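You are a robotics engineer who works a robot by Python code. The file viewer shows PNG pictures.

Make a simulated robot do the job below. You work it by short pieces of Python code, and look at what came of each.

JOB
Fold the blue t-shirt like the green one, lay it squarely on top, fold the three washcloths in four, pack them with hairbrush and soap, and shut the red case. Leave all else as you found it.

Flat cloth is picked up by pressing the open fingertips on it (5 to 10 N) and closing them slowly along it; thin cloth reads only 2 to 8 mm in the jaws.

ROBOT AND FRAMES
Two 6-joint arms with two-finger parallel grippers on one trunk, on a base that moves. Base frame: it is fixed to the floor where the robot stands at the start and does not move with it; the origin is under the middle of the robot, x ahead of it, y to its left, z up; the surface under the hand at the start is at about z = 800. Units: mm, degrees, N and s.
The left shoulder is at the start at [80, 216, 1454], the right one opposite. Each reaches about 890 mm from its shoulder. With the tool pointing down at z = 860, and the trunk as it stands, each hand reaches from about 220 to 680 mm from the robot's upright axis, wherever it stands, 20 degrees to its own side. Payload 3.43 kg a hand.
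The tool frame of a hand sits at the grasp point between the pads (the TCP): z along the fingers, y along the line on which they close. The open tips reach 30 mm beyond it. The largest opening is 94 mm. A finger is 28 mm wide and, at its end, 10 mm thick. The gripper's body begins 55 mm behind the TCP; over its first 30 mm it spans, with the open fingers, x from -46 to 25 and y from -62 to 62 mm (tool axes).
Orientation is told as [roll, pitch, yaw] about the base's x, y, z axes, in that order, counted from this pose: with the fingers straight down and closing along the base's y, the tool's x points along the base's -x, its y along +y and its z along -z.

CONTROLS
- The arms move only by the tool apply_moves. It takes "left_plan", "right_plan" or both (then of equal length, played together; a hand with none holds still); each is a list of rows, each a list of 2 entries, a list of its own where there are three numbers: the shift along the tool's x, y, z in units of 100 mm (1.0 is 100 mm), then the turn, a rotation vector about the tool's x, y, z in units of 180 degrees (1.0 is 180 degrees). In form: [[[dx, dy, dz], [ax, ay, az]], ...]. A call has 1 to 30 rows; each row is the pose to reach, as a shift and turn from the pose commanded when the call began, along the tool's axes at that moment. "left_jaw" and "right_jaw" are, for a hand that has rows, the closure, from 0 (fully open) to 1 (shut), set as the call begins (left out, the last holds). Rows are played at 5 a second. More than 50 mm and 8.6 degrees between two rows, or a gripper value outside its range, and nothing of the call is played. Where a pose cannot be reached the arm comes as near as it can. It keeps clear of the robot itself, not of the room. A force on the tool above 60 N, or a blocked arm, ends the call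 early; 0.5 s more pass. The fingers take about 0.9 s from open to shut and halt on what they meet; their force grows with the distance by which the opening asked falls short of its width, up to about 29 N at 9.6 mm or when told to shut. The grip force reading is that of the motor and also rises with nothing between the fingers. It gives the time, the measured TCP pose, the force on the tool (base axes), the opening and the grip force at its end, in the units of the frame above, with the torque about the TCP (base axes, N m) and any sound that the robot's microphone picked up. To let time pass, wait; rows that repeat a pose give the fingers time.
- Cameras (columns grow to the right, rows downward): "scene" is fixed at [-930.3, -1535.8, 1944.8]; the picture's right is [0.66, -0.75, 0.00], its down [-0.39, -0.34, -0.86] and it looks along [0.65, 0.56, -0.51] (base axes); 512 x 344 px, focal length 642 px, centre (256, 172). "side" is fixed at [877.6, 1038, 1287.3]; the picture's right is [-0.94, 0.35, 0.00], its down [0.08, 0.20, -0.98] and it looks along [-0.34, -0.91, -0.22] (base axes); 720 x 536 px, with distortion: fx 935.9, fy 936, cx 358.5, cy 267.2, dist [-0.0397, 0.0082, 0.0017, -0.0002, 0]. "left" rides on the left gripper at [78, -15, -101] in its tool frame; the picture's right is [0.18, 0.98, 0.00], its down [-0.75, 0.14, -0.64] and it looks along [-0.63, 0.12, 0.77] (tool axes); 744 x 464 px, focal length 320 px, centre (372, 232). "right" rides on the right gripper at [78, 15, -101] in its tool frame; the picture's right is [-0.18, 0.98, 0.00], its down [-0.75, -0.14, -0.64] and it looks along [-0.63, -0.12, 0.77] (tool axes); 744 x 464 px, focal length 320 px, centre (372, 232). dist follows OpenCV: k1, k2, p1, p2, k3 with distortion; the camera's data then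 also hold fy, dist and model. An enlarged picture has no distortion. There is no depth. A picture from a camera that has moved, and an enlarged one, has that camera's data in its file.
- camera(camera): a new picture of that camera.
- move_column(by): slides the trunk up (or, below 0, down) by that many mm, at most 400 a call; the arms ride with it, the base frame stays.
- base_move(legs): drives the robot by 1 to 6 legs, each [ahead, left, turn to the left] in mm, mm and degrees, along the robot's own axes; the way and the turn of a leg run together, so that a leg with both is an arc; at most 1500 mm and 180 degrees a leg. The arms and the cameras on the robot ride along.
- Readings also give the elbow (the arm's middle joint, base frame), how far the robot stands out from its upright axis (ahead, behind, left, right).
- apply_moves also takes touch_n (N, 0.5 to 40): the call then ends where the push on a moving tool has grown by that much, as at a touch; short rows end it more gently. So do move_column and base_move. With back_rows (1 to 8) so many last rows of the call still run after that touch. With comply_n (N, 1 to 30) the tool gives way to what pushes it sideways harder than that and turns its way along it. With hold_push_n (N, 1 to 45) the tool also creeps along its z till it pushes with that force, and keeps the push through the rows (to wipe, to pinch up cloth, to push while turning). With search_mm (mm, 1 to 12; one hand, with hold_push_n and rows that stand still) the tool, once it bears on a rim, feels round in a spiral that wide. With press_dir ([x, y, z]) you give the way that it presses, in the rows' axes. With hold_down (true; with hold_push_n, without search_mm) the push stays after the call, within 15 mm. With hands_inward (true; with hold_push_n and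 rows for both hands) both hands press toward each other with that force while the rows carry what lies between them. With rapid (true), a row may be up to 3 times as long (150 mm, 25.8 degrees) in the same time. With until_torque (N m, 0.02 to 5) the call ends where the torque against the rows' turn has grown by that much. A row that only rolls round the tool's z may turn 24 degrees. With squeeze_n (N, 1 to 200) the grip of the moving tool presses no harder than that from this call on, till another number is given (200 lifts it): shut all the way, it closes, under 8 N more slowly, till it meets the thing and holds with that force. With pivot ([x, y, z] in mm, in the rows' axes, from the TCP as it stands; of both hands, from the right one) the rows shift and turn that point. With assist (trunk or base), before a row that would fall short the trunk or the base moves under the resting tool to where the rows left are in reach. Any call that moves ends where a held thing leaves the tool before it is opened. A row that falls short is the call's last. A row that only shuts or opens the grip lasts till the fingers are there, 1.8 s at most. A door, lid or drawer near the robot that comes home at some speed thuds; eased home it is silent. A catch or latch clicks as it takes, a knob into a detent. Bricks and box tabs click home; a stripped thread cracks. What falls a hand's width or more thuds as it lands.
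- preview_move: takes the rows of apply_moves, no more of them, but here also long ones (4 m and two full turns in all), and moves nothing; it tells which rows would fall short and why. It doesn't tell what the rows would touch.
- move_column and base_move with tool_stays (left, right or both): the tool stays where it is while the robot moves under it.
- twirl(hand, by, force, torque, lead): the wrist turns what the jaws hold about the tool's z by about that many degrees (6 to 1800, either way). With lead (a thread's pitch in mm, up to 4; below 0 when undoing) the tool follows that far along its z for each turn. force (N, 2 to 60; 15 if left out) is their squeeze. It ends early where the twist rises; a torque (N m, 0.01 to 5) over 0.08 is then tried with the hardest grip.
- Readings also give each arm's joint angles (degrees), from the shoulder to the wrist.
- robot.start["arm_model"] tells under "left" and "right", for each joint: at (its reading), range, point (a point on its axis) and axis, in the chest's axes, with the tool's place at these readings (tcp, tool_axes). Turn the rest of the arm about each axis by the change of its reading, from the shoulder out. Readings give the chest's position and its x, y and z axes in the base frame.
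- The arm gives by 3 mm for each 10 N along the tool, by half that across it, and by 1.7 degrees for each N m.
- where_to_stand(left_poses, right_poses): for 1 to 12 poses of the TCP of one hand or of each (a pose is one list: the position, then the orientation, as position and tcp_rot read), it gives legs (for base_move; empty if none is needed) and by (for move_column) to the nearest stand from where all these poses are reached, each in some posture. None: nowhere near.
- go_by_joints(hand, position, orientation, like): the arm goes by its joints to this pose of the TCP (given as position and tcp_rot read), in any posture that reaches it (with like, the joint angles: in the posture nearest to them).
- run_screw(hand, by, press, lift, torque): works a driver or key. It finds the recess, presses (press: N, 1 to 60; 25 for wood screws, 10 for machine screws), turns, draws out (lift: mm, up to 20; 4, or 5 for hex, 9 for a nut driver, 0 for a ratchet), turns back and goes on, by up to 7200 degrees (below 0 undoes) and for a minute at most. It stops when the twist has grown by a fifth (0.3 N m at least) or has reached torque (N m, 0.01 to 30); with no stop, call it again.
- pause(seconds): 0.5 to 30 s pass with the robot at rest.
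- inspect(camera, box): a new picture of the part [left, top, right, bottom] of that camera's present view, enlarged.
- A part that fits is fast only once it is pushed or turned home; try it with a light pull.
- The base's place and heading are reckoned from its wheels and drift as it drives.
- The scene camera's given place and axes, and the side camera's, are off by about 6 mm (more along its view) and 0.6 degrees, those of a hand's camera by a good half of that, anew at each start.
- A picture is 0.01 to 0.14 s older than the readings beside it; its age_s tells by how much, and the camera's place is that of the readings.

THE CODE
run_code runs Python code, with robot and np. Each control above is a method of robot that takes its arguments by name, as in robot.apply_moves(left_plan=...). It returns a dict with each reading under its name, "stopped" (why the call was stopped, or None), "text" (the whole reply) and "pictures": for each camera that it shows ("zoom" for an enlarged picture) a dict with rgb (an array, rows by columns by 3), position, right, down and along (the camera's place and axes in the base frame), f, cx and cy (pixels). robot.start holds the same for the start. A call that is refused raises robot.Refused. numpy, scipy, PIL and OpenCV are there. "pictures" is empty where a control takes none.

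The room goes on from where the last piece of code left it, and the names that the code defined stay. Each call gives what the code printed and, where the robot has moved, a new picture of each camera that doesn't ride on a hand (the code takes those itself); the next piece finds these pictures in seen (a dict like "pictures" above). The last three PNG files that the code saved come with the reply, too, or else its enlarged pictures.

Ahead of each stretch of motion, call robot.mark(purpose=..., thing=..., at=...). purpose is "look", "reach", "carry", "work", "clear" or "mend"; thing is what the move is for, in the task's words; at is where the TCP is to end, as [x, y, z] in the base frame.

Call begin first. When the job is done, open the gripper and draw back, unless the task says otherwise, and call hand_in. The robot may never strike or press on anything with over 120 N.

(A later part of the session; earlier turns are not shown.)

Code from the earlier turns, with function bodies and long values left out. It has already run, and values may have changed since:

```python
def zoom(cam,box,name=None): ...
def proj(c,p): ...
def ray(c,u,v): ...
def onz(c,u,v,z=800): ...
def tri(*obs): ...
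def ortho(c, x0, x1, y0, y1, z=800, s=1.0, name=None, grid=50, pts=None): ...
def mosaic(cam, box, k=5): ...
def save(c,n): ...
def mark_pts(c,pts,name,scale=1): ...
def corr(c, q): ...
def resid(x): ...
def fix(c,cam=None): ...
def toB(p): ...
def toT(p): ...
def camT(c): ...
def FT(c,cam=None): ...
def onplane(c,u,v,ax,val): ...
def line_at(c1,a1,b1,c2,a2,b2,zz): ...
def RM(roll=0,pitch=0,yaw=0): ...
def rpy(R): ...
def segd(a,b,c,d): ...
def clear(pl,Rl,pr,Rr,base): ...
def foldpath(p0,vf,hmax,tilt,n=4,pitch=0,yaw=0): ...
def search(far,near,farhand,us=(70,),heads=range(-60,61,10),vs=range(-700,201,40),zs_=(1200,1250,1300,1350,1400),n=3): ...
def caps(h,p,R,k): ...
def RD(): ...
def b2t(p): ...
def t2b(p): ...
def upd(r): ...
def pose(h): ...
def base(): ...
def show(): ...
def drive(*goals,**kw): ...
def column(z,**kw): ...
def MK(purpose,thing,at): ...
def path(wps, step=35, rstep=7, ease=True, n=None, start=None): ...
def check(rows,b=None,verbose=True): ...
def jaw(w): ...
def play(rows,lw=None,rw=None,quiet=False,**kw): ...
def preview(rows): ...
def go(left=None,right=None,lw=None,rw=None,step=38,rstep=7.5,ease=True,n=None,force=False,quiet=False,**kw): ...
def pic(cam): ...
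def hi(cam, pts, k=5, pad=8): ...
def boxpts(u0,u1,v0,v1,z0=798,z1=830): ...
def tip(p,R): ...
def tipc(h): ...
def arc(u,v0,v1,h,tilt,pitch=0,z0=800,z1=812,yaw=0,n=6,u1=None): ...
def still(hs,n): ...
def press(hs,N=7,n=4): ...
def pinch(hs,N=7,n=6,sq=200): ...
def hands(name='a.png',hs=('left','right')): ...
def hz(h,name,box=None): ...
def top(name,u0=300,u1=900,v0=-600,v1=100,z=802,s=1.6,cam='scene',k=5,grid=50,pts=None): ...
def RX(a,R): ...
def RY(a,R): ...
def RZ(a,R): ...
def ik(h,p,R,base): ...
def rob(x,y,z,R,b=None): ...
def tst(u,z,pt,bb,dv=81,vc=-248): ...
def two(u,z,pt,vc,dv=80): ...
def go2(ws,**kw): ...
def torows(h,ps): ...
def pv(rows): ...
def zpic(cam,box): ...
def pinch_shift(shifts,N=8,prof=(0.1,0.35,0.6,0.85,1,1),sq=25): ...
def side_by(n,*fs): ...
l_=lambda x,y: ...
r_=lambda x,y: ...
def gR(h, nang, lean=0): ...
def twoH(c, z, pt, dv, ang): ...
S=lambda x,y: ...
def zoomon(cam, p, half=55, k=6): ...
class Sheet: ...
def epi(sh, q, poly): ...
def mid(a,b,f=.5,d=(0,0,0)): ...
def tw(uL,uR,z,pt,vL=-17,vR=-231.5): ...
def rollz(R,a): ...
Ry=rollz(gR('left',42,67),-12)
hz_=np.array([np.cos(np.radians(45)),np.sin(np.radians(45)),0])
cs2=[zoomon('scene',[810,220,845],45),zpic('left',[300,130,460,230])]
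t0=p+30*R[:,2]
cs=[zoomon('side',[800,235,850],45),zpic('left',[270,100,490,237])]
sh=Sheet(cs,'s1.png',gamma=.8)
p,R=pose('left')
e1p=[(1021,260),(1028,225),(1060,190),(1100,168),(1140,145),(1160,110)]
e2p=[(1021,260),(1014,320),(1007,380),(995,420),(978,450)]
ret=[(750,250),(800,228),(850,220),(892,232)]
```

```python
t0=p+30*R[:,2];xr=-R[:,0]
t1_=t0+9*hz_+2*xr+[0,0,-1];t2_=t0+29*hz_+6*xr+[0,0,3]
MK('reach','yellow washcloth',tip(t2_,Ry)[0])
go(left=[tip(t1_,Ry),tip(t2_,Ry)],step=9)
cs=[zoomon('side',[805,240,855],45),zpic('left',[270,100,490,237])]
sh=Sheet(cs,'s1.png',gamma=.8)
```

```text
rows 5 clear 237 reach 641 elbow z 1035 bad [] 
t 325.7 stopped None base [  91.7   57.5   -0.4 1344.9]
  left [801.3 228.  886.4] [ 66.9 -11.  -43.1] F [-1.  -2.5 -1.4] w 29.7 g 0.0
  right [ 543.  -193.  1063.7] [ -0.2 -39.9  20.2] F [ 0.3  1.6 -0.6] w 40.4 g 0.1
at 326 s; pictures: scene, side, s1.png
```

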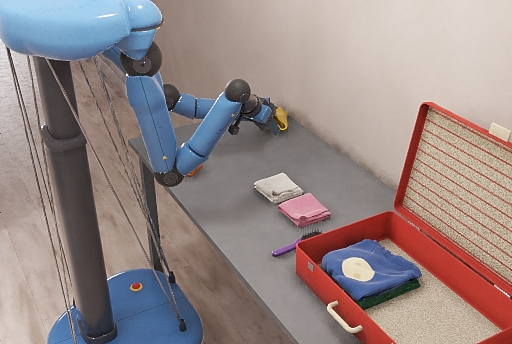

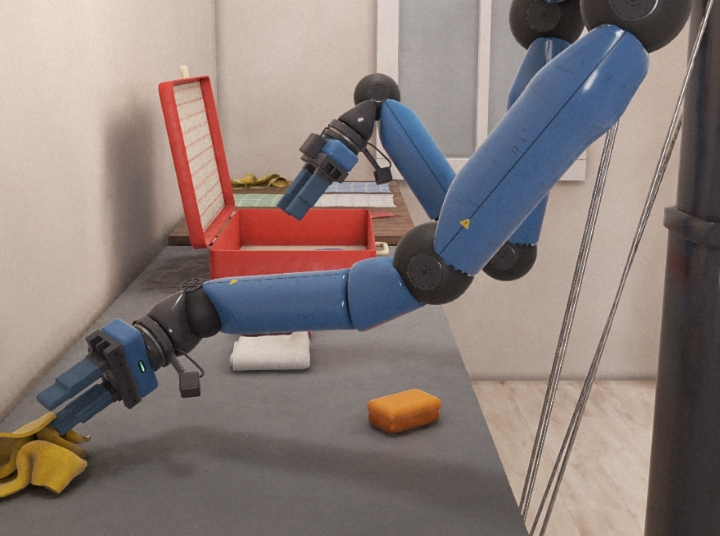

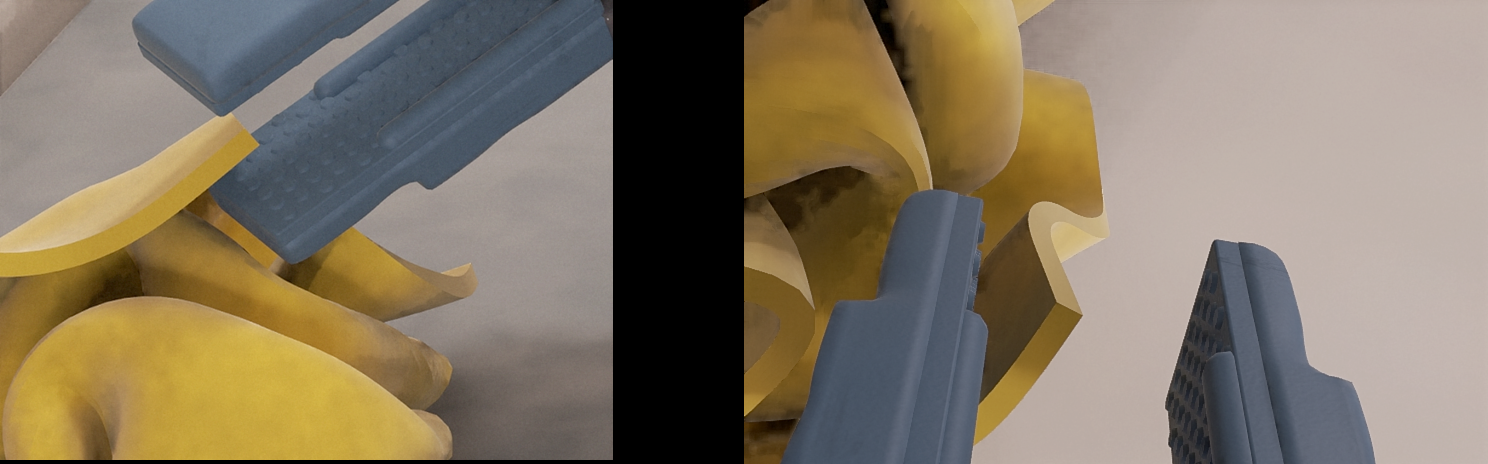

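```python
p,R=pose('left')
for nm,a,b in [('C top',(244,127),(1083,315)),('C bot',(259,143),(1057,303))]:
    q,e=sh.tri(a,b);print(nm,q,e,(R.T@(q-p)).round(1))
e1p=[(1083,315),(1066,275),(1052,240),(1060,224),(1085,230),(1108,236)]
for q in [(200,165),(150,205),(100,232),(40,250)]:
    r=sh.curve(q,e1p);print('e1',q,r,(R.T@(r[0]-p)).round(1))
z=zoomon('scene',[825,230,860],45);Sheet([z,pic('left')],'s2.png',gamma=.8)
```

```text
C top [815.3 245.1 877.2] [0.2, 0.2] [ 3.2  0.6 23.8]
C bot [813.  244.3 873.7] [0.3, 0.3] [ 5.  -3.2 23. ]
e1 (200, 165) (array([822.3, 250.1, 871.4]), [0.0, 0.0]) [ 2.6 -1.6 33.9]
e1 (150, 205) (array([830.3, 255.2, 865.6]), [0.0, 0.0]) [ 1.4 -3.6 44.8]
e1 (100, 232) (array([838.3, 259.9, 862.9]), [0.6, 0.6]) [-0.6 -3.1 54.2]
e1 (40, 250) (array([848.6, 262.8, 860.7]), [0.7, 0.7]) [-5.7 -2.4 63.9]
at 326 s; pictures: s2.png
```

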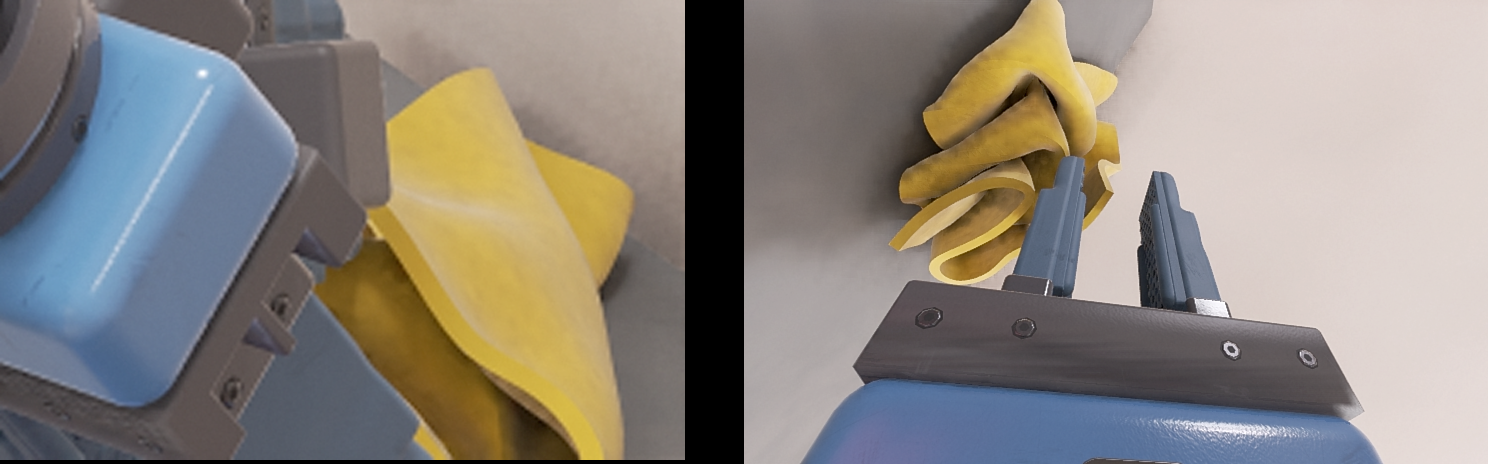

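```python
cs=[zoomon('scene',[825,230,860],45),zpic('left',[170,100,450,290]),zoomon('side',[825,240,860],55),pic('right')]
sh=Sheet(cs,'s1.png',gamma=.8,pts=tipc('left'))
```

```text
at 326 s; pictures: s1.png
```

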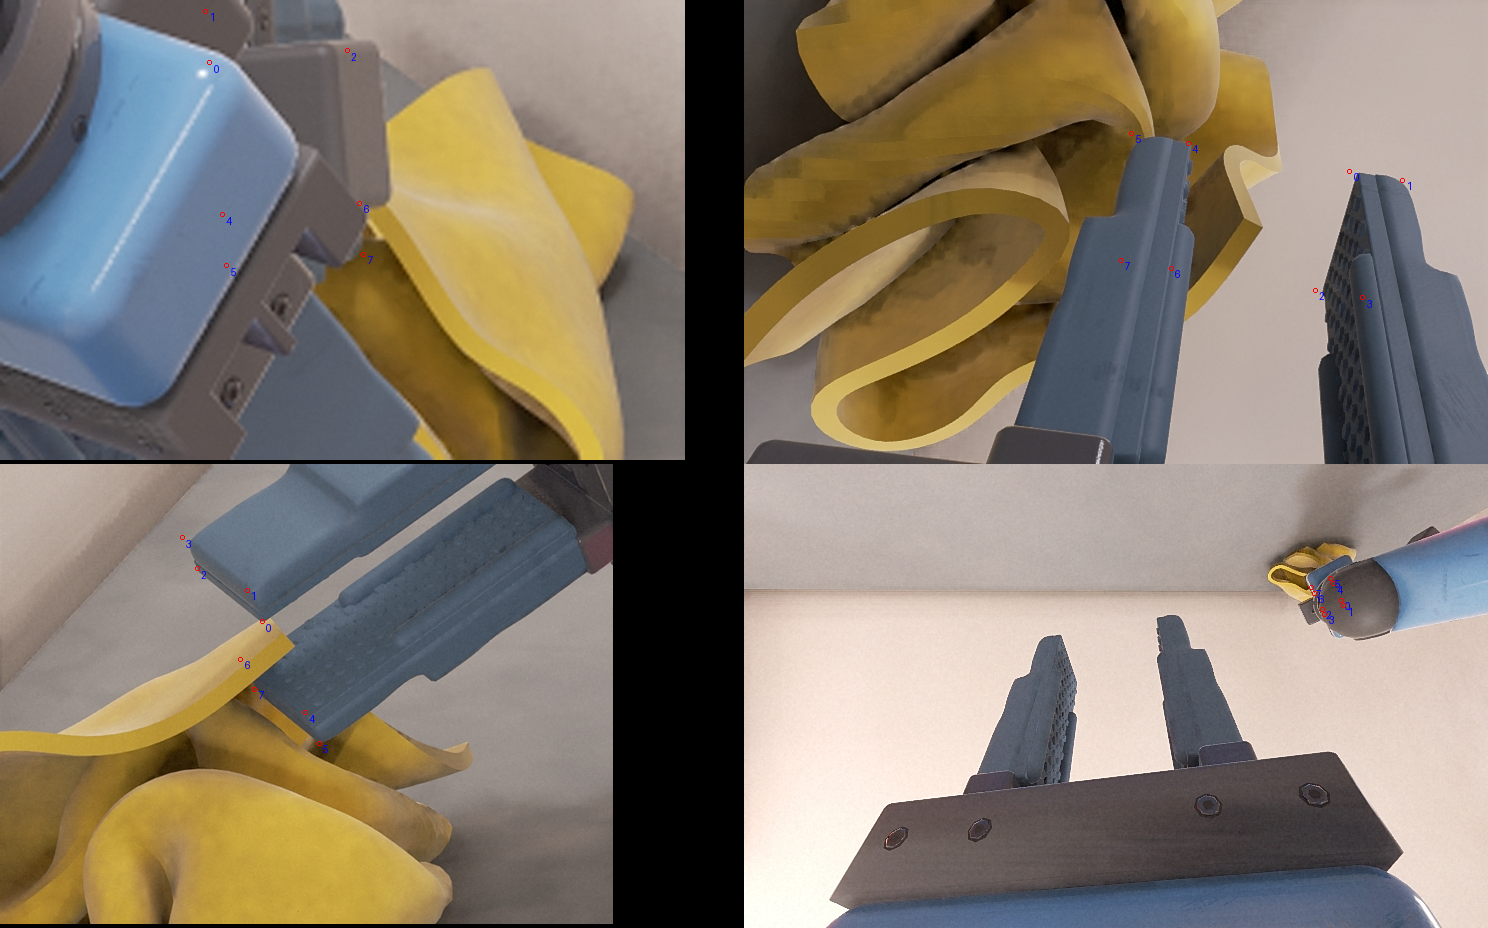

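```python
e2p=[(1262,226),(1235,270),(1205,305),(1185,320),(1040,385),(1015,395),(985,415),(930,442)]
for q in [(385,210),(420,262),(455,312),(500,358),(560,398)]:
    r=sh.curve(q,e2p);print('e2',q,r,(R.T@(r[0]-p)).round(1))
ret=[(760,320),(850,240),(930,198),(1000,188),(1050,200),(1068,225)]
for q in [(430,755),(395,730),(372,712)]:
    r=sh.curve(q,ret);print('ret',q,r,(R.T@(r[0]-p)).round(1))
rid=[(1085,0),(1120,50),(1148,100),(1153,135)]
for q in [(250,715),(225,700)]:
    r=sh.curve(q,rid);print('fold2',q,r,(R.T@(r[0]-p)).round(1))
print(R.round(2))
```

```text
e2 (385, 210) (array([827.7, 218.2, 868.6]), [0.2, 0.2]) [-22.1 -16.3  18.9]
e2 (420, 262) (array([829.3, 207.5, 861.3]), [0.0, 0.0]) [-29.  -27.1  16.1]
e2 (455, 312) (array([831.2, 197.4, 854.2]), [0.0, 0.0]) [-35.8 -37.3  13.9]
e2 (500, 358) (array([835.4, 187.4, 847.5]), [0.0, 0.0]) [-44.3 -46.8  13.1]
e2 (560, 398) (array([843.7, 178.5, 840.7]), [0.0, 0.0]) [-54.9 -55.4  15.9]
ret (430, 755) (array([792. , 216.8, 834.3]), [0.0, 0.0]) [  9.1 -52.9   6.8]
ret (395, 730) (array([797. , 225.8, 844.3]), [0.1, 0.1]) [  9.6 -39.5  12. ]
ret (372, 712) (array([801.8, 226.6, 849.3]), [0.0, 0.0]) [  5.8 -34.   13.8]
fold2 (250, 715) (array([821.2, 249.1, 853.4]), [4.5, 4.5]) [  6.2 -18.4  39.4]
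fold2 (225, 700) (array([825.8, 249.3, 854.5]), [7.1, 7.1]) [  2.8 -16.7  42.3]
[[-0.72  0.14  0.68]
 [ 0.67  0.41  0.62]
 [-0.19  0.9  -0.39]]
at 326 s; pictures: none, as the robot has not moved
```

```python
R2=rollz(R,28)
cen_=p+R@[4,-2.5,0]-8*R2[:,0]
MK('mend','yellow washcloth',cen_+18*R[:,2])
go(left=[(cen_-1*R[:,2],R2),(cen_+18*R[:,2]+1*R2[:,1],R2)],step=7,rstep=7,lw=24)
cs=[zoomon('side',[820,245,860],45),zpic('left',[270,100,490,237])]
sh=Sheet(cs,'s1.png',gamma=.8)
```

```text
rows 8 clear 250 reach 657 elbow z 1047 bad [] 
t 328.3 stopped None base [  91.7   57.5   -0.4 1344.9]
  left [815.5 234.9 875.4] [ 66.7  14.6 -54.3] F [-1.7 -1.4 -0.9] w 23.7 g 0.0
  right [ 542.8 -193.2 1063.7] [ -0.2 -40.   20.2] F [ 0.4  1.4 -0.6] w 40.4 g 0.0
at 328 s; pictures: scene, side, s1.png
```

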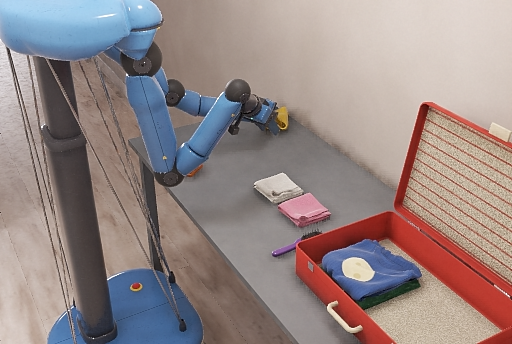

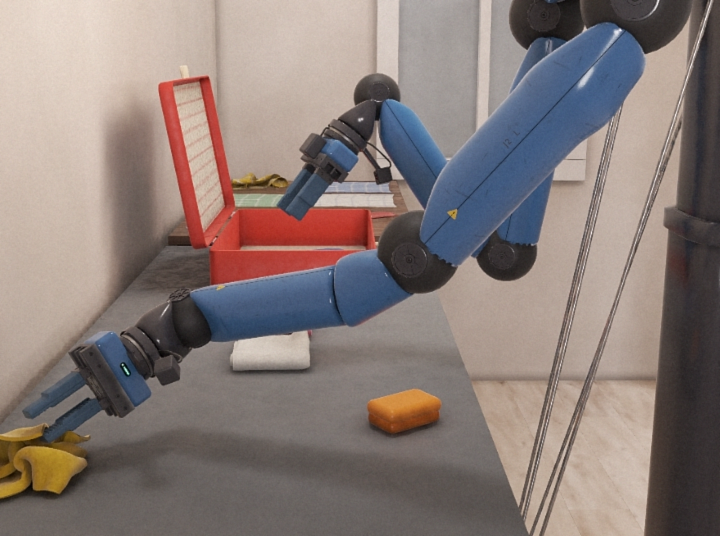

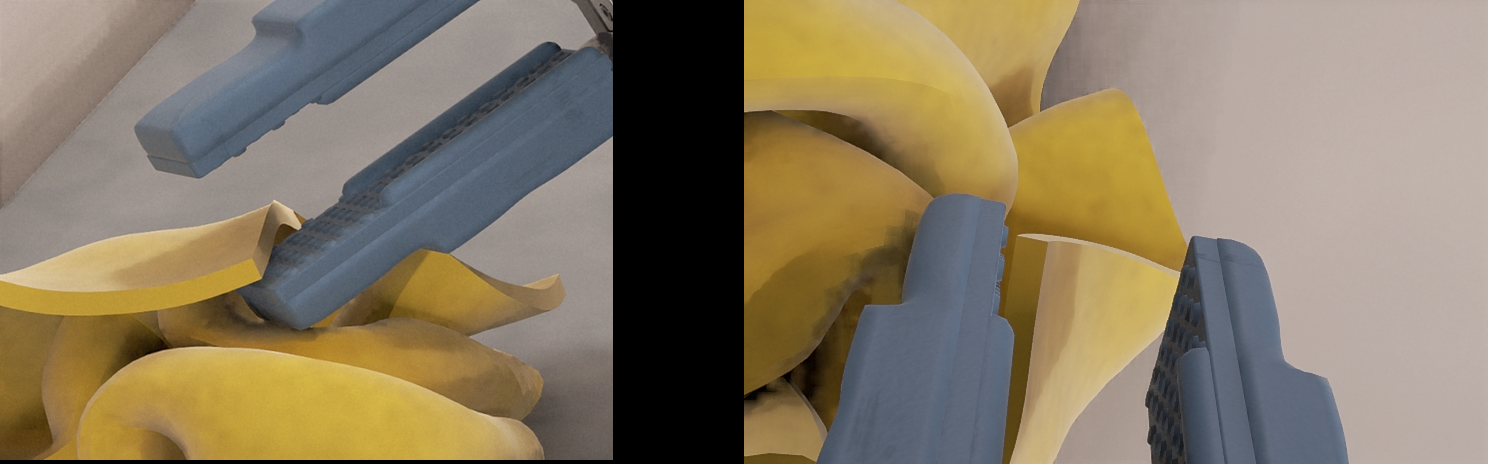

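```python
cs=[zoomon('scene',[835,240,845],70),zpic('left',[150,30,520,260]),zoomon('side',[825,240,845],75),zpic('right',[490,50,650,150])]
sh=Sheet(cs,'s1.png',gamma=.8)
```

```text
at 328 s; pictures: s1.png
```

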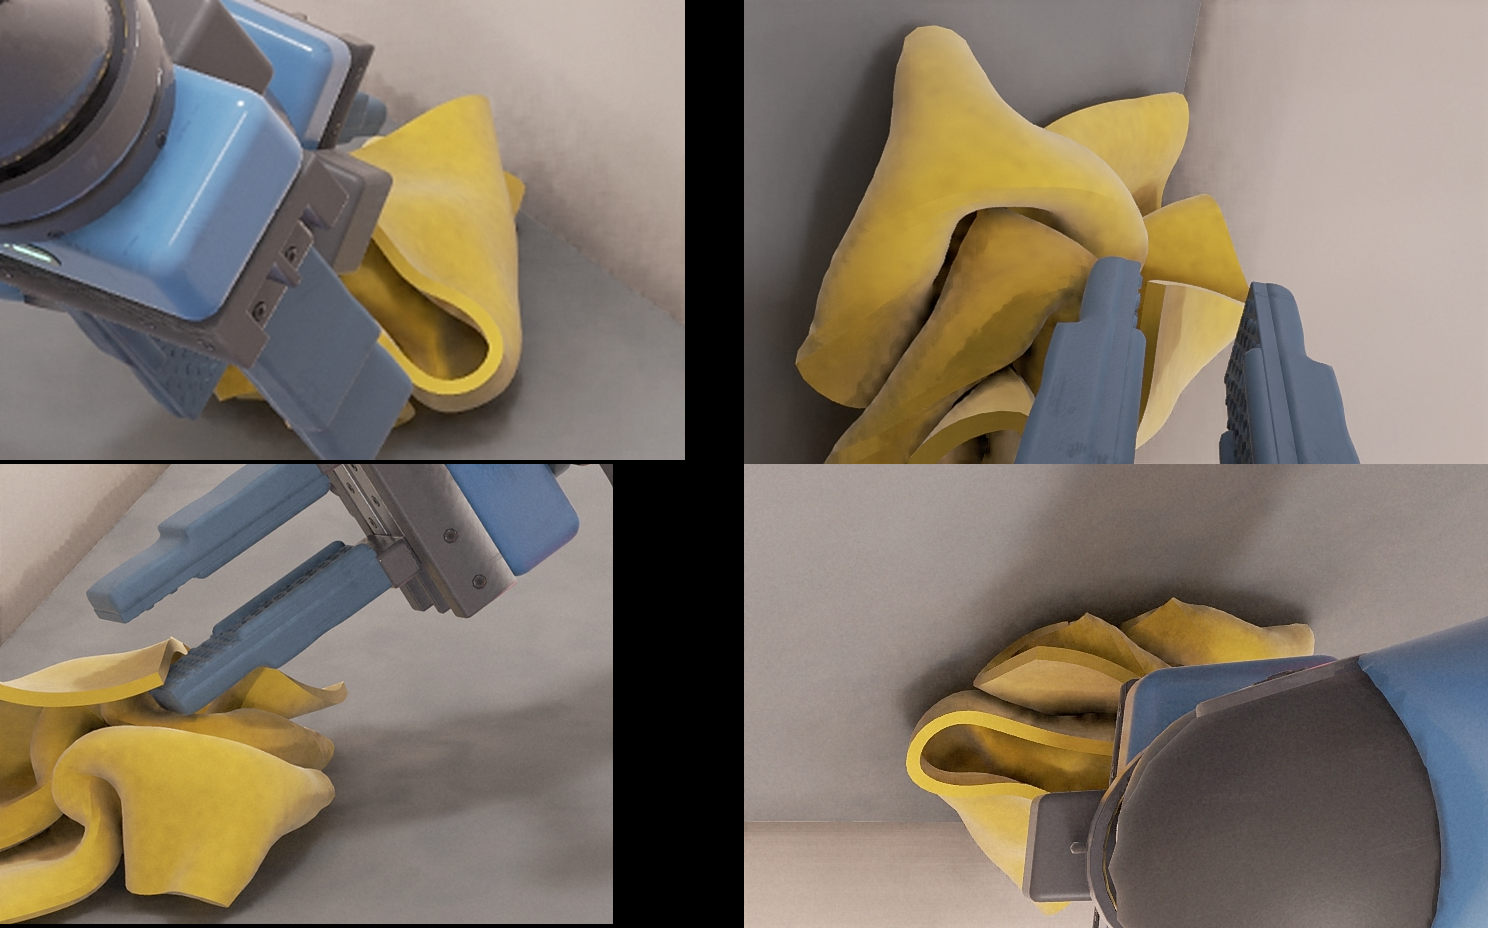

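```python
cs=[zoomon('side',[830,250,860],28),zpic('left',[290,120,450,250])]
sh=Sheet(cs,'s1.png',gamma=.9,pts=tipc('left')[4:]+[pose('left')[0]+pose('left')[1]@[x,-10,z] for x,z in[(14,20),(-14,20),(14,10),(-14,10)]])
```

```text
at 328 s; pictures: s1.png
```

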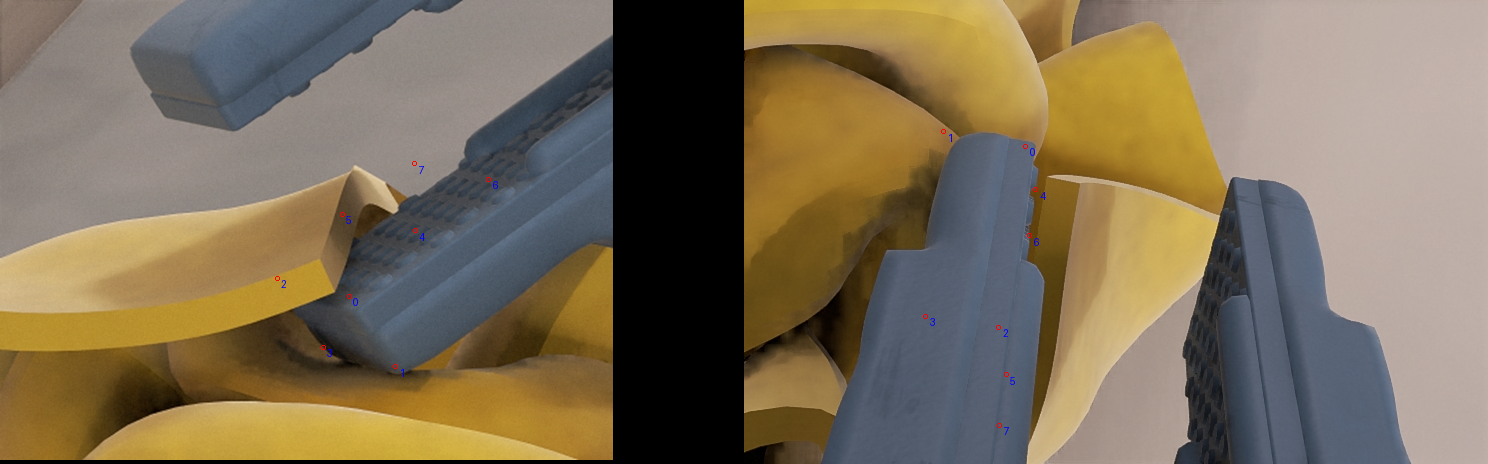

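```python
MK('work','yellow washcloth',pose('left')[0])
play(still(['left'],4),lw=0,squeeze_n=200)
cs=[zoomon('side',[830,250,860],35),zpic('left',[290,120,450,250])]
sh=Sheet(cs,'s1.png',gamma=.9)
```

```text
t 329.9 stopped None base [  91.7   57.5   -0.4 1344.9]
  left [814.7 235.4 875.1] [ 66.6  14.5 -54.4] F [-1.8 -1.7 -1.2] w 2.4 g 29.1
  right [ 542.9 -193.  1063.7] [ -0.2 -40.   20.2] F [ 0.5  1.6 -0.7] w 40.4 g 0.1
at 330 s; pictures: scene, side, s1.png
```

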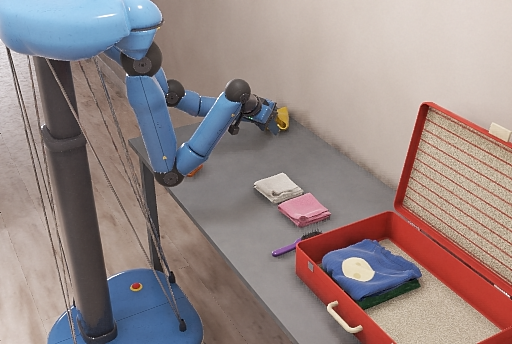

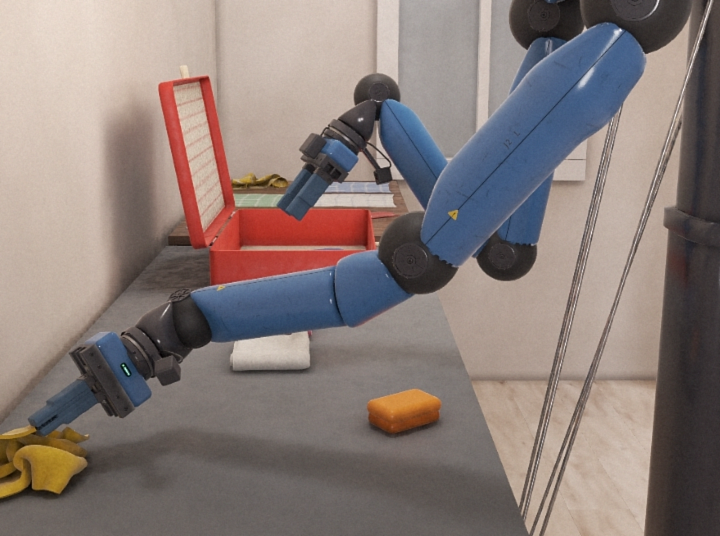

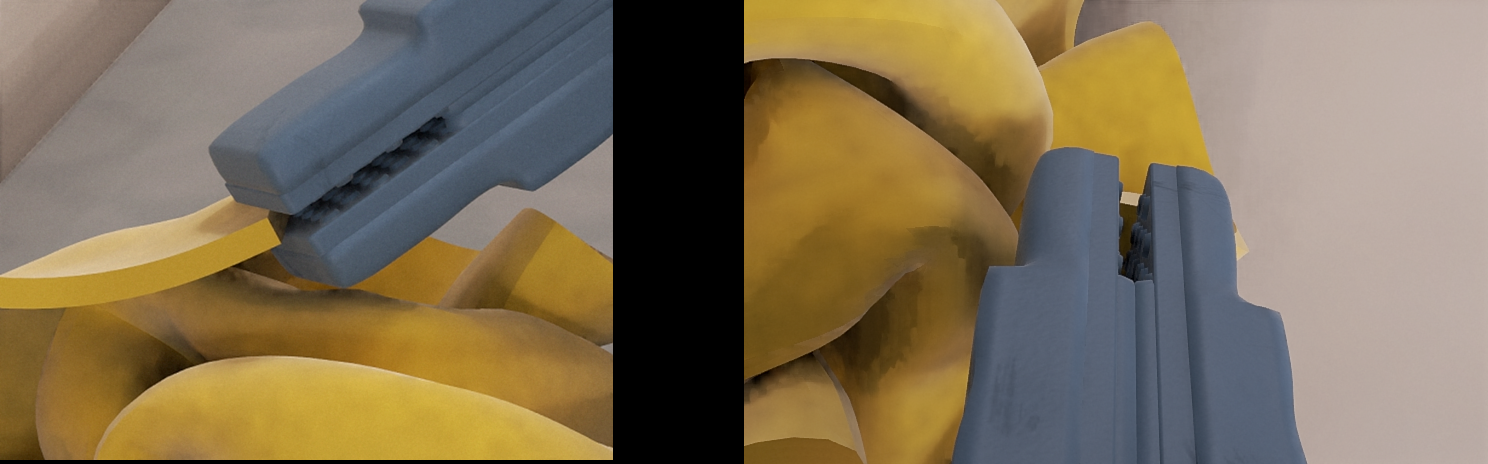

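```python
Rv=gR('left',25,35)
MK('mend','yellow washcloth',tip([775,215,915],Rv)[0])
go(left=[tip([812,236,878],rollz(gR('left',40,62),10)),tip([775,215,915],Rv)],lw=46,step=25)
cs=[zoomon('scene',[835,240,835],80),zpic('left',[290,30,610,230]),zoomon('side',[825,240,835],75),zpic('right',[490,50,650,150])]
sh=Sheet(cs,'s1.png',gamma=.8)
```

```text
rows 7 clear 249 reach 644 elbow z 1025 bad [] 
t 331.7 stopped None base [  91.7   57.5   -0.4 1344.9]
  left [759.7 207.2 940.3] [ 34.7   0.2 -65.1] F [ 0.8 -0.2 -3. ] w 45.8 g 0.1
  right [ 543.  -193.2 1063.4] [ -0.2 -39.9  20.2] F [-0.2  1.6 -0.6] w 40.4 g 0.0
at 332 s; pictures: scene, side, s1.png
```

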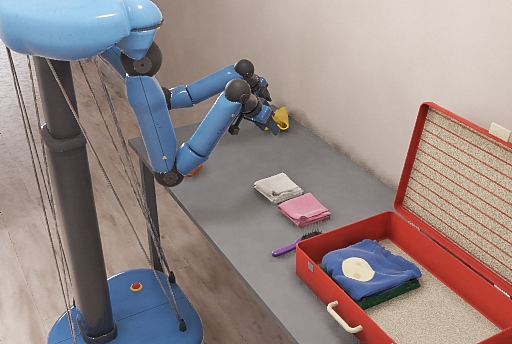

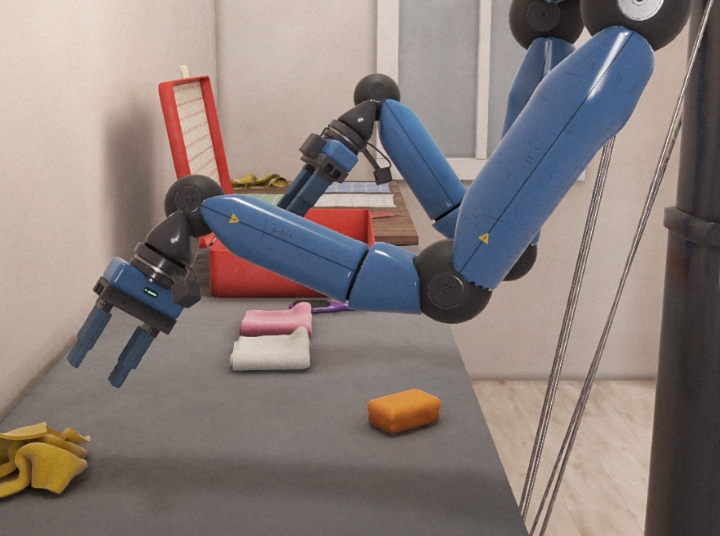

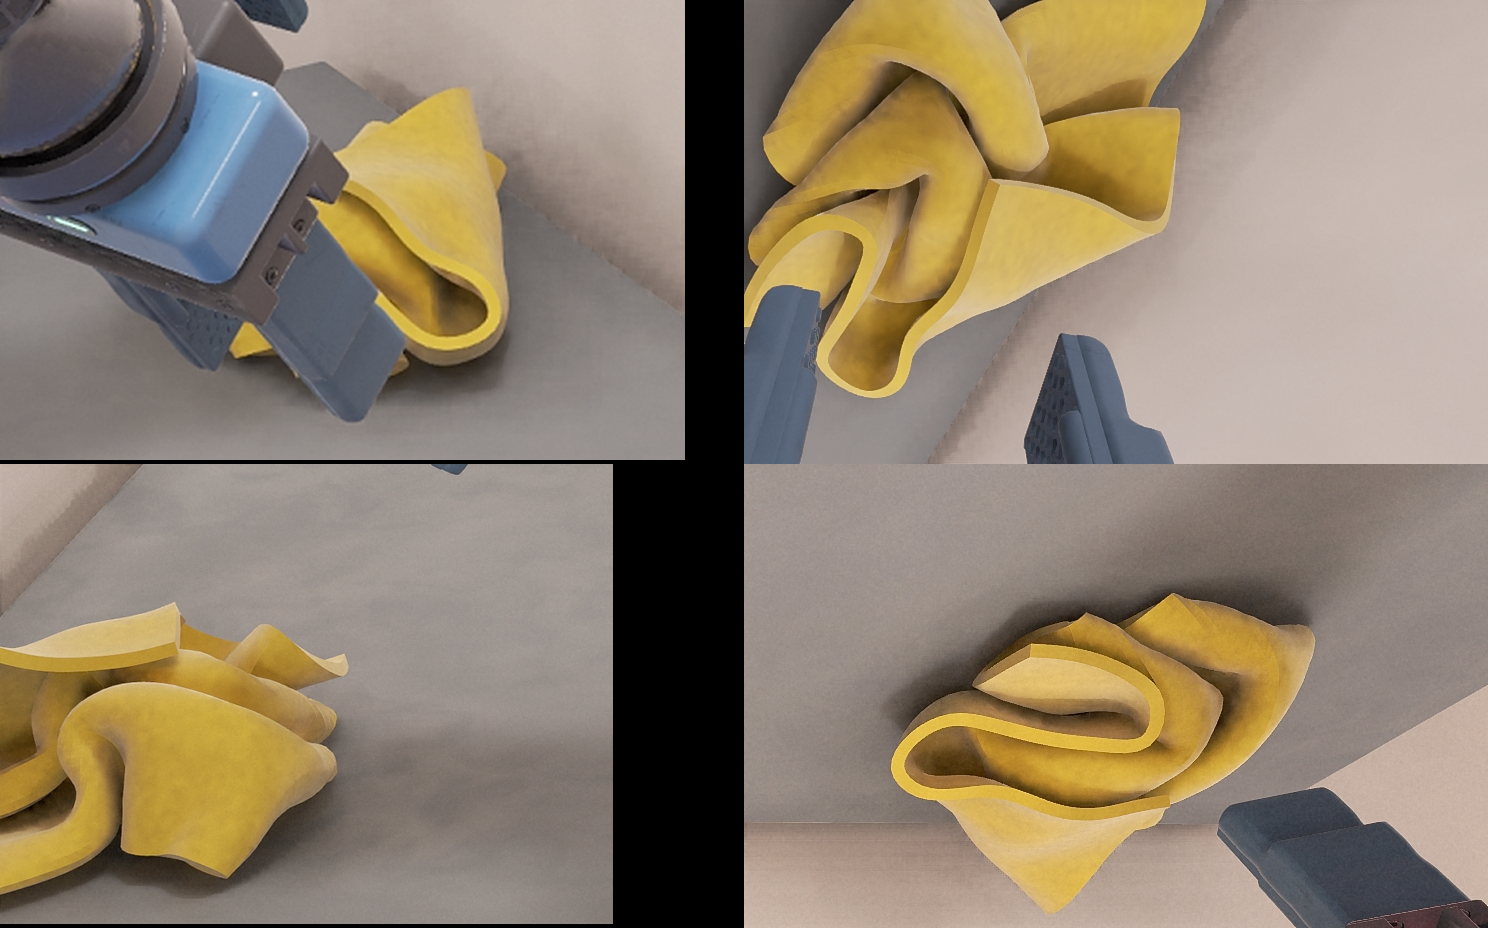

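```python
print('Y1',sh.tri((1168,803),(997,181),(178,643)))
print('Y2',sh.tri((1030,650),(346,662),(233,352)))
Sr=[(1030,650),(1075,654),(1120,668),(1150,690),(1157,720),(1143,742),(1110,747),(1060,741),(1010,728),(960,719),(920,735),(898,765),(915,790),(960,794),(1010,800),(1060,812),(1110,811),(1168,802)]
Sl=[(748,300),(770,262),(800,232),(840,218),(865,235),(868,262),(853,300),(830,345),(825,365),(845,388),(880,393),(902,370),(908,340),(940,308),(965,270),(980,225),(995,182)]
def seg(i): return Sr[max(0,i-3):i+4]
S3=[]
for i,q in enumerate(Sl):
    r=sh.curve(q,seg(i+1));S3.append(r[0]);print(q,r)
print('Y2 other edge',sh.tri((975,686),(300,690)), sh.curve((270,355),[(1030,650),(1000,668),(975,686)]))
```

```text
Y1 (array([825.5, 252. , 855.9]), [1.3, 1.7, 1.4])
Y2 (array([784.7, 187.5, 820.9]), [16.6, 7.2, 20.7])
(748, 300) (array([798.3, 183.6, 815.5]), [0.0, 0.0])
(770, 262) (array([799.6, 197.5, 815.3]), [0.0, 0.0])
(800, 232) (array([809.3, 208.3, 808.4]), [0.0, 0.0])
(840, 218) (array([798.3, 222.7, 838.2]), [0.1, 0.1])
(865, 235) (array([804. , 222.3, 844.1]), [0.1, 0.1])
(868, 262) (array([810.7, 215.3, 842.9]), [0.1, 0.1])
(853, 300) (array([821. , 200.2, 833. ]), [0.0, 0.0])
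(830, 345) (array([833.9, 177.8, 818.6]), [0.0, 0.0])
(825, 365) (array([834., 171., 821.]), [0.1, 0.1])
(845, 388) (array([845.3, 165.3, 823.8]), [0.0, 0.0])
(880, 393) (array([853. , 170.8, 832.9]), [0.0, 0.0])
(902, 370) (array([862.4, 179.6, 827.7]), [0.0, 0.0])
(908, 340) (array([873.9, 186.1, 811.3]), [0.0, 0.0])
(940, 308) (array([846. , 210.6, 843.9]), [0.0, 0.0])
(965, 270) (array([839.5, 226.4, 850.9]), [0.0, 0.0])
(980, 225) (array([832.8, 240.4, 853.3]), [0.1, 0.1])
(995, 182) (array([829.3, 252.8, 853.2]), [0.0, 0.0])
Y2 other edge (array([814.9, 174.3, 811.1]), [5.5, 5.5]) (array([697.6,  53.8, 899.7]), [1.4, 1.4])
at 332 s; pictures: none, as the robot has not moved
```

```python
print(sh.tri((1030,650),(346,658)),sh.tri((1030,650),(233,352)),sh.tri((346,658),(233,352)))
print(sh.tri((975,686),(346,658)),sh.tri((975,686),(233,352)))
cs=[zoomon('scene',[800,195,825],40),zpic('left',[230,100,400,230]),zoomon('side',[795,200,825],35),zpic('right',[515,65,590,125])]
sh=Sheet(cs,'s1.png',gamma=.8)
```

```text
(array([795.3, 174.9, 817.9]), [0.4, 0.4]) (array([688.6,  61.9, 898. ]), [2.8, 2.8]) (array([779.2, 205.8, 824.6]), [9.9, 9.9])
(array([802.9, 163. , 818.3]), [6.4, 6.4]) (array([665.1,  20.8, 922.8]), [1.7, 1.7])
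at 332 s; pictures: s1.png
```

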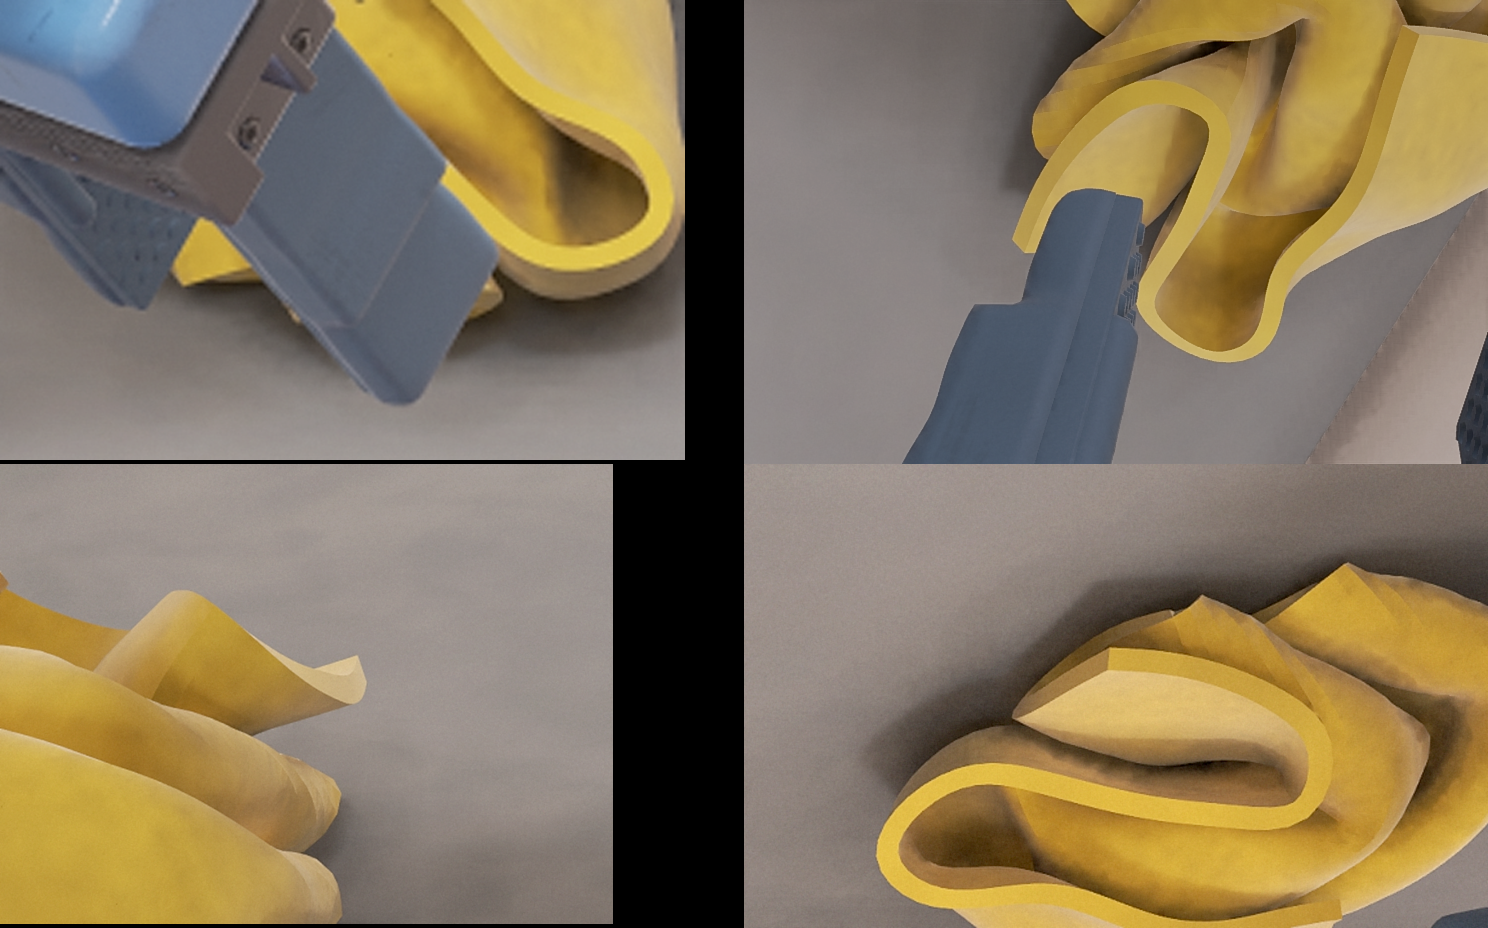

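```python
cs=[zpic('left',[350,50,520,180]),zoomon('side',[850,255,850],45)]
sh=Sheet(cs,'s1.png',gamma=.8)
```

```text
at 332 s; pictures: s1.png
```

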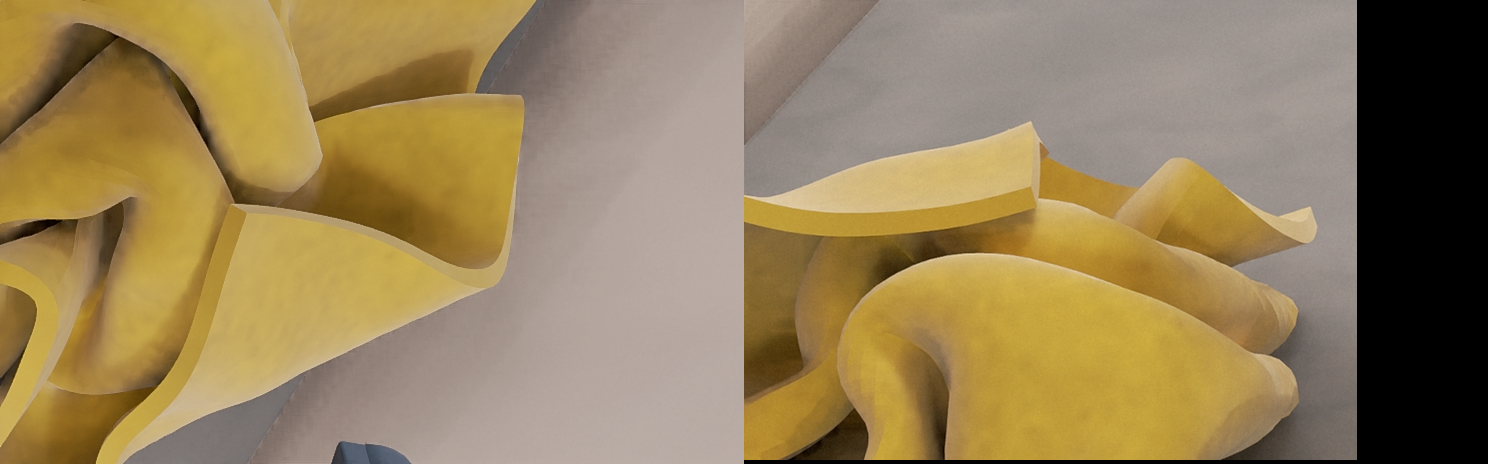

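```python
print('Y1',sh.tri((246,211),(1033,187)))
e1p=[(246,211),(300,216),(350,229),(400,250),(440,273),(480,288),(500,280)]
for q in [(980,201),(920,211),(860,213),(800,207),(750,196)]: print('e1',q,sh.curve(q,e1p))
e2p=[(246,211),(230,260),(215,310),(200,355),(175,395),(140,425)]
for q in [(1033,160),(1032,135),(1031,122)]: print('e2',q,sh.curve(q,e2p))
f2=[(130,45),(170,85),(200,135),(230,200)]
for q in [(1160,240),(1110,218),(1070,203)]: print('f2',q,sh.curve(q,f2))
print('lobe',sh.curve((980,254),[(290,60),(310,110),(322,155),(305,185)]))
```

```text
Y1 (array([825. , 253.1, 857.7]), [1.1, 1.1])
e1 (980, 201) (array([833.8, 254.5, 854.8]), [0.0, 0.0])
e1 (920, 211) (array([843.9, 257.6, 854. ]), [0.0, 0.0])
e1 (860, 213) (array([854.1, 260. , 854.7]), [0.0, 0.0])
e1 (800, 207) (array([864.3, 261.8, 856.7]), [0.0, 0.0])
e1 (750, 196) (array([872.7, 263. , 859.2]), [0.1, 0.1])
e2 (1033, 160) (array([825.6, 248.1, 860.1]), [0.0, 0.0])
e2 (1032, 135) (array([829.2, 236.9, 860.5]), [0.0, 0.0])
e2 (1031, 122) (array([831.5, 230.3, 860.4]), [0.0, 0.0])
f2 (1160, 240) (array([798.1, 263.8, 850.9]), [0.0, 0.0])
f2 (1110, 218) (array([808. , 260.5, 853.8]), [0.0, 0.0])
f2 (1070, 203) (array([816.4, 256.6, 855.1]), [0.1, 0.1])
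lobe (array([827.2, 275.4, 853.3]), [0.0, 0.0])
at 332 s; pictures: none, as the robot has not moved
```

```python
Rq=gR('left',13,15);cq=np.array([841.5,240,838])
MK('reach','yellow washcloth',tip(cq,Rq)[0])
go(left=[tip([832,237,885],gR('left',15,19)),tip(cq,Rq)],lw=41,step=22)
cs=[zoomon('scene',[840,235,845],55),zpic('left',[250,80,510,245]),zoomon('side',[835,245,845],50),zpic('right',[515,65,615,145])]
sh=Sheet(cs,'s1.png',gamma=.8)
```

```text
rows 7 clear 300 reach 672 elbow z 1039 bad [] 
t 333.5 stopped None base [  91.7   57.5   -0.4 1345. ]
  left [834.3 238.7 866.7] [ 15.1  -0.1 -76.8] F [-1.1  0.  -0.6] w 40.8 g 0.2
  right [ 543.  -193.2 1063.4] [ -0.2 -39.9  20.2] F [ 0.1  1.4 -0.7] w 40.4 g 0.0
at 333 s; pictures: scene, side, s1.png
```

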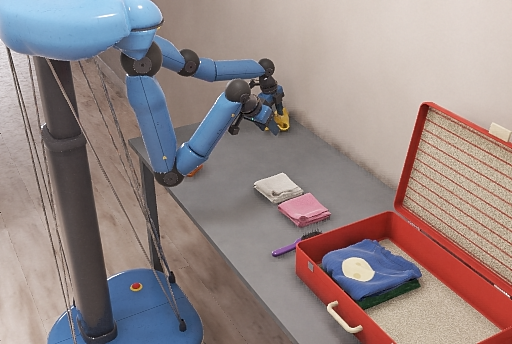

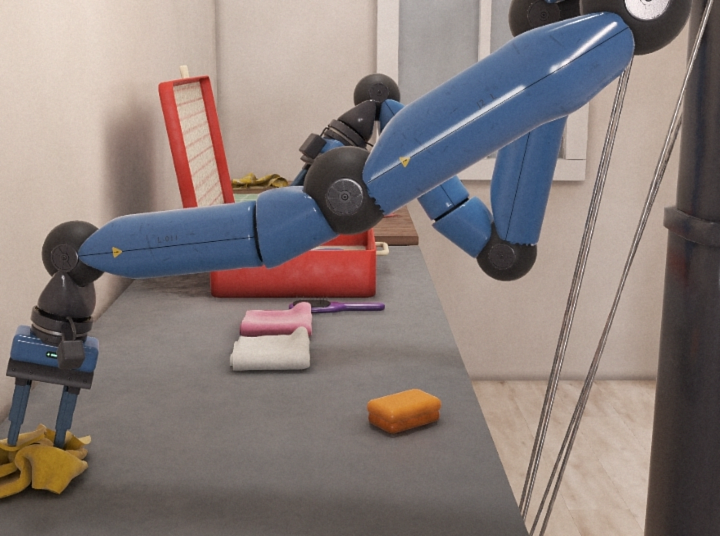

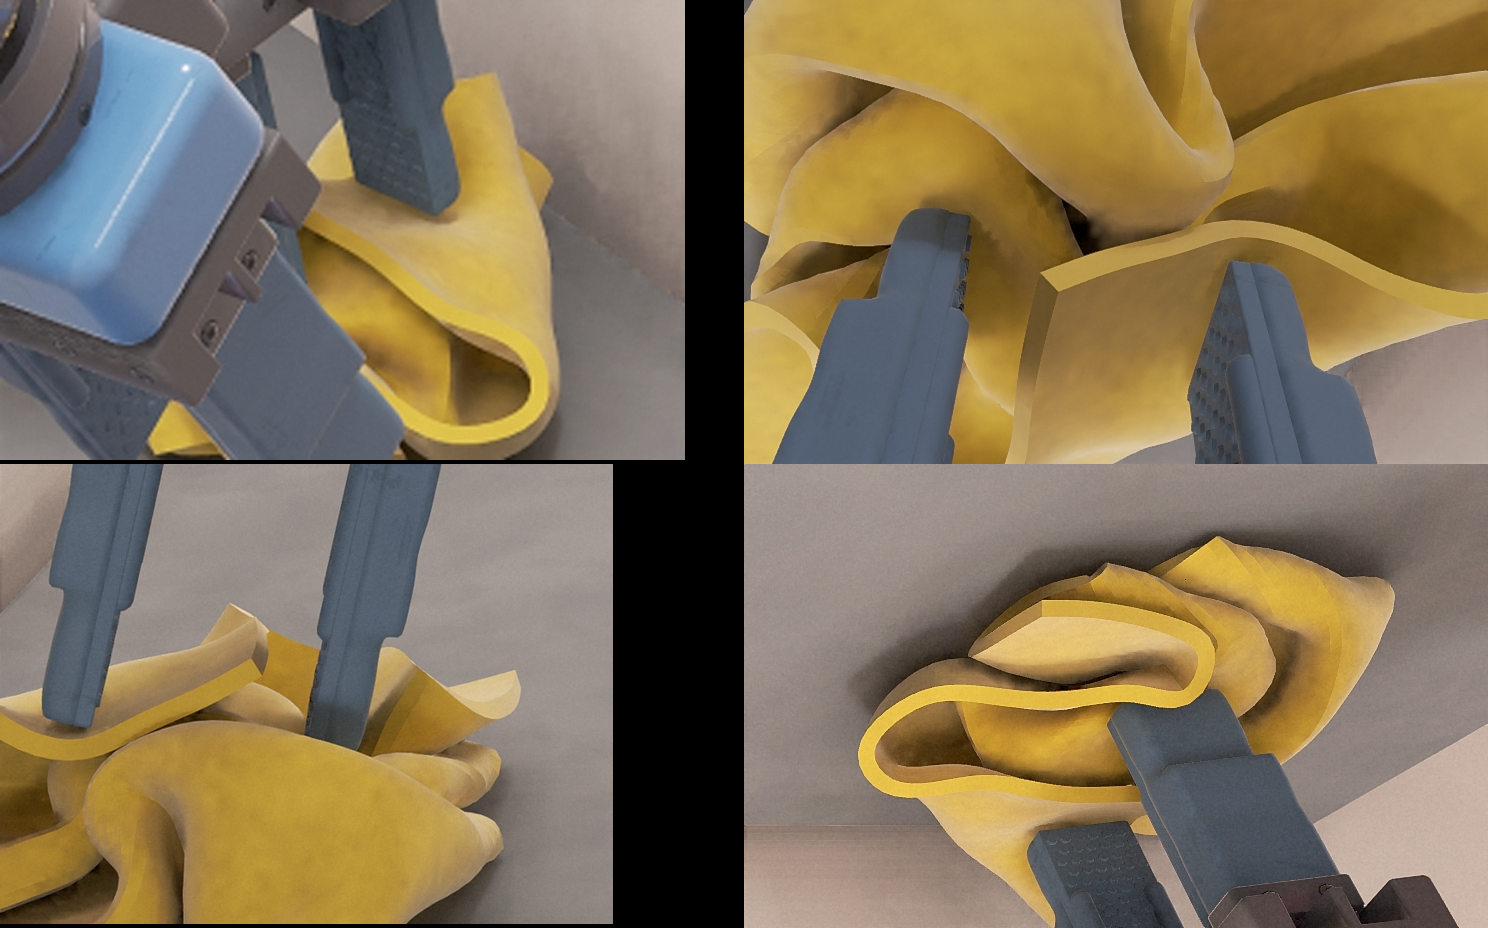

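```python
p,R=pose('left');nn=np.array([np.cos(np.radians(13)),np.sin(np.radians(13)),0])
MK('work','yellow washcloth',p-8*nn+[0,0,8])
play({'left':[(p+(-4*nn+np.array([0,0,4.5]))*f,R) for f in(.4,.8,1)]},lw=20,squeeze_n=25)
cs=[zpic('left',[270,90,490,227]),zoomon('side',[835,245,848],35)]
sh=Sheet(cs,'s1.png',gamma=.8)
```

```text
t 334.4 stopped None base [  91.7   57.5   -0.4 1344.9]
  left [830.5 237.5 871.5] [ 15.1  -0.2 -76.8] F [ 0.8 -0.4 -1.6] w 19.9 g 0.1
  right [ 542.9 -193.3 1063.5] [ -0.2 -40.   20.2] F [ 0.3  1.4 -0.8] w 40.4 g 0.0
at 335 s; pictures: scene, side, s1.png
```

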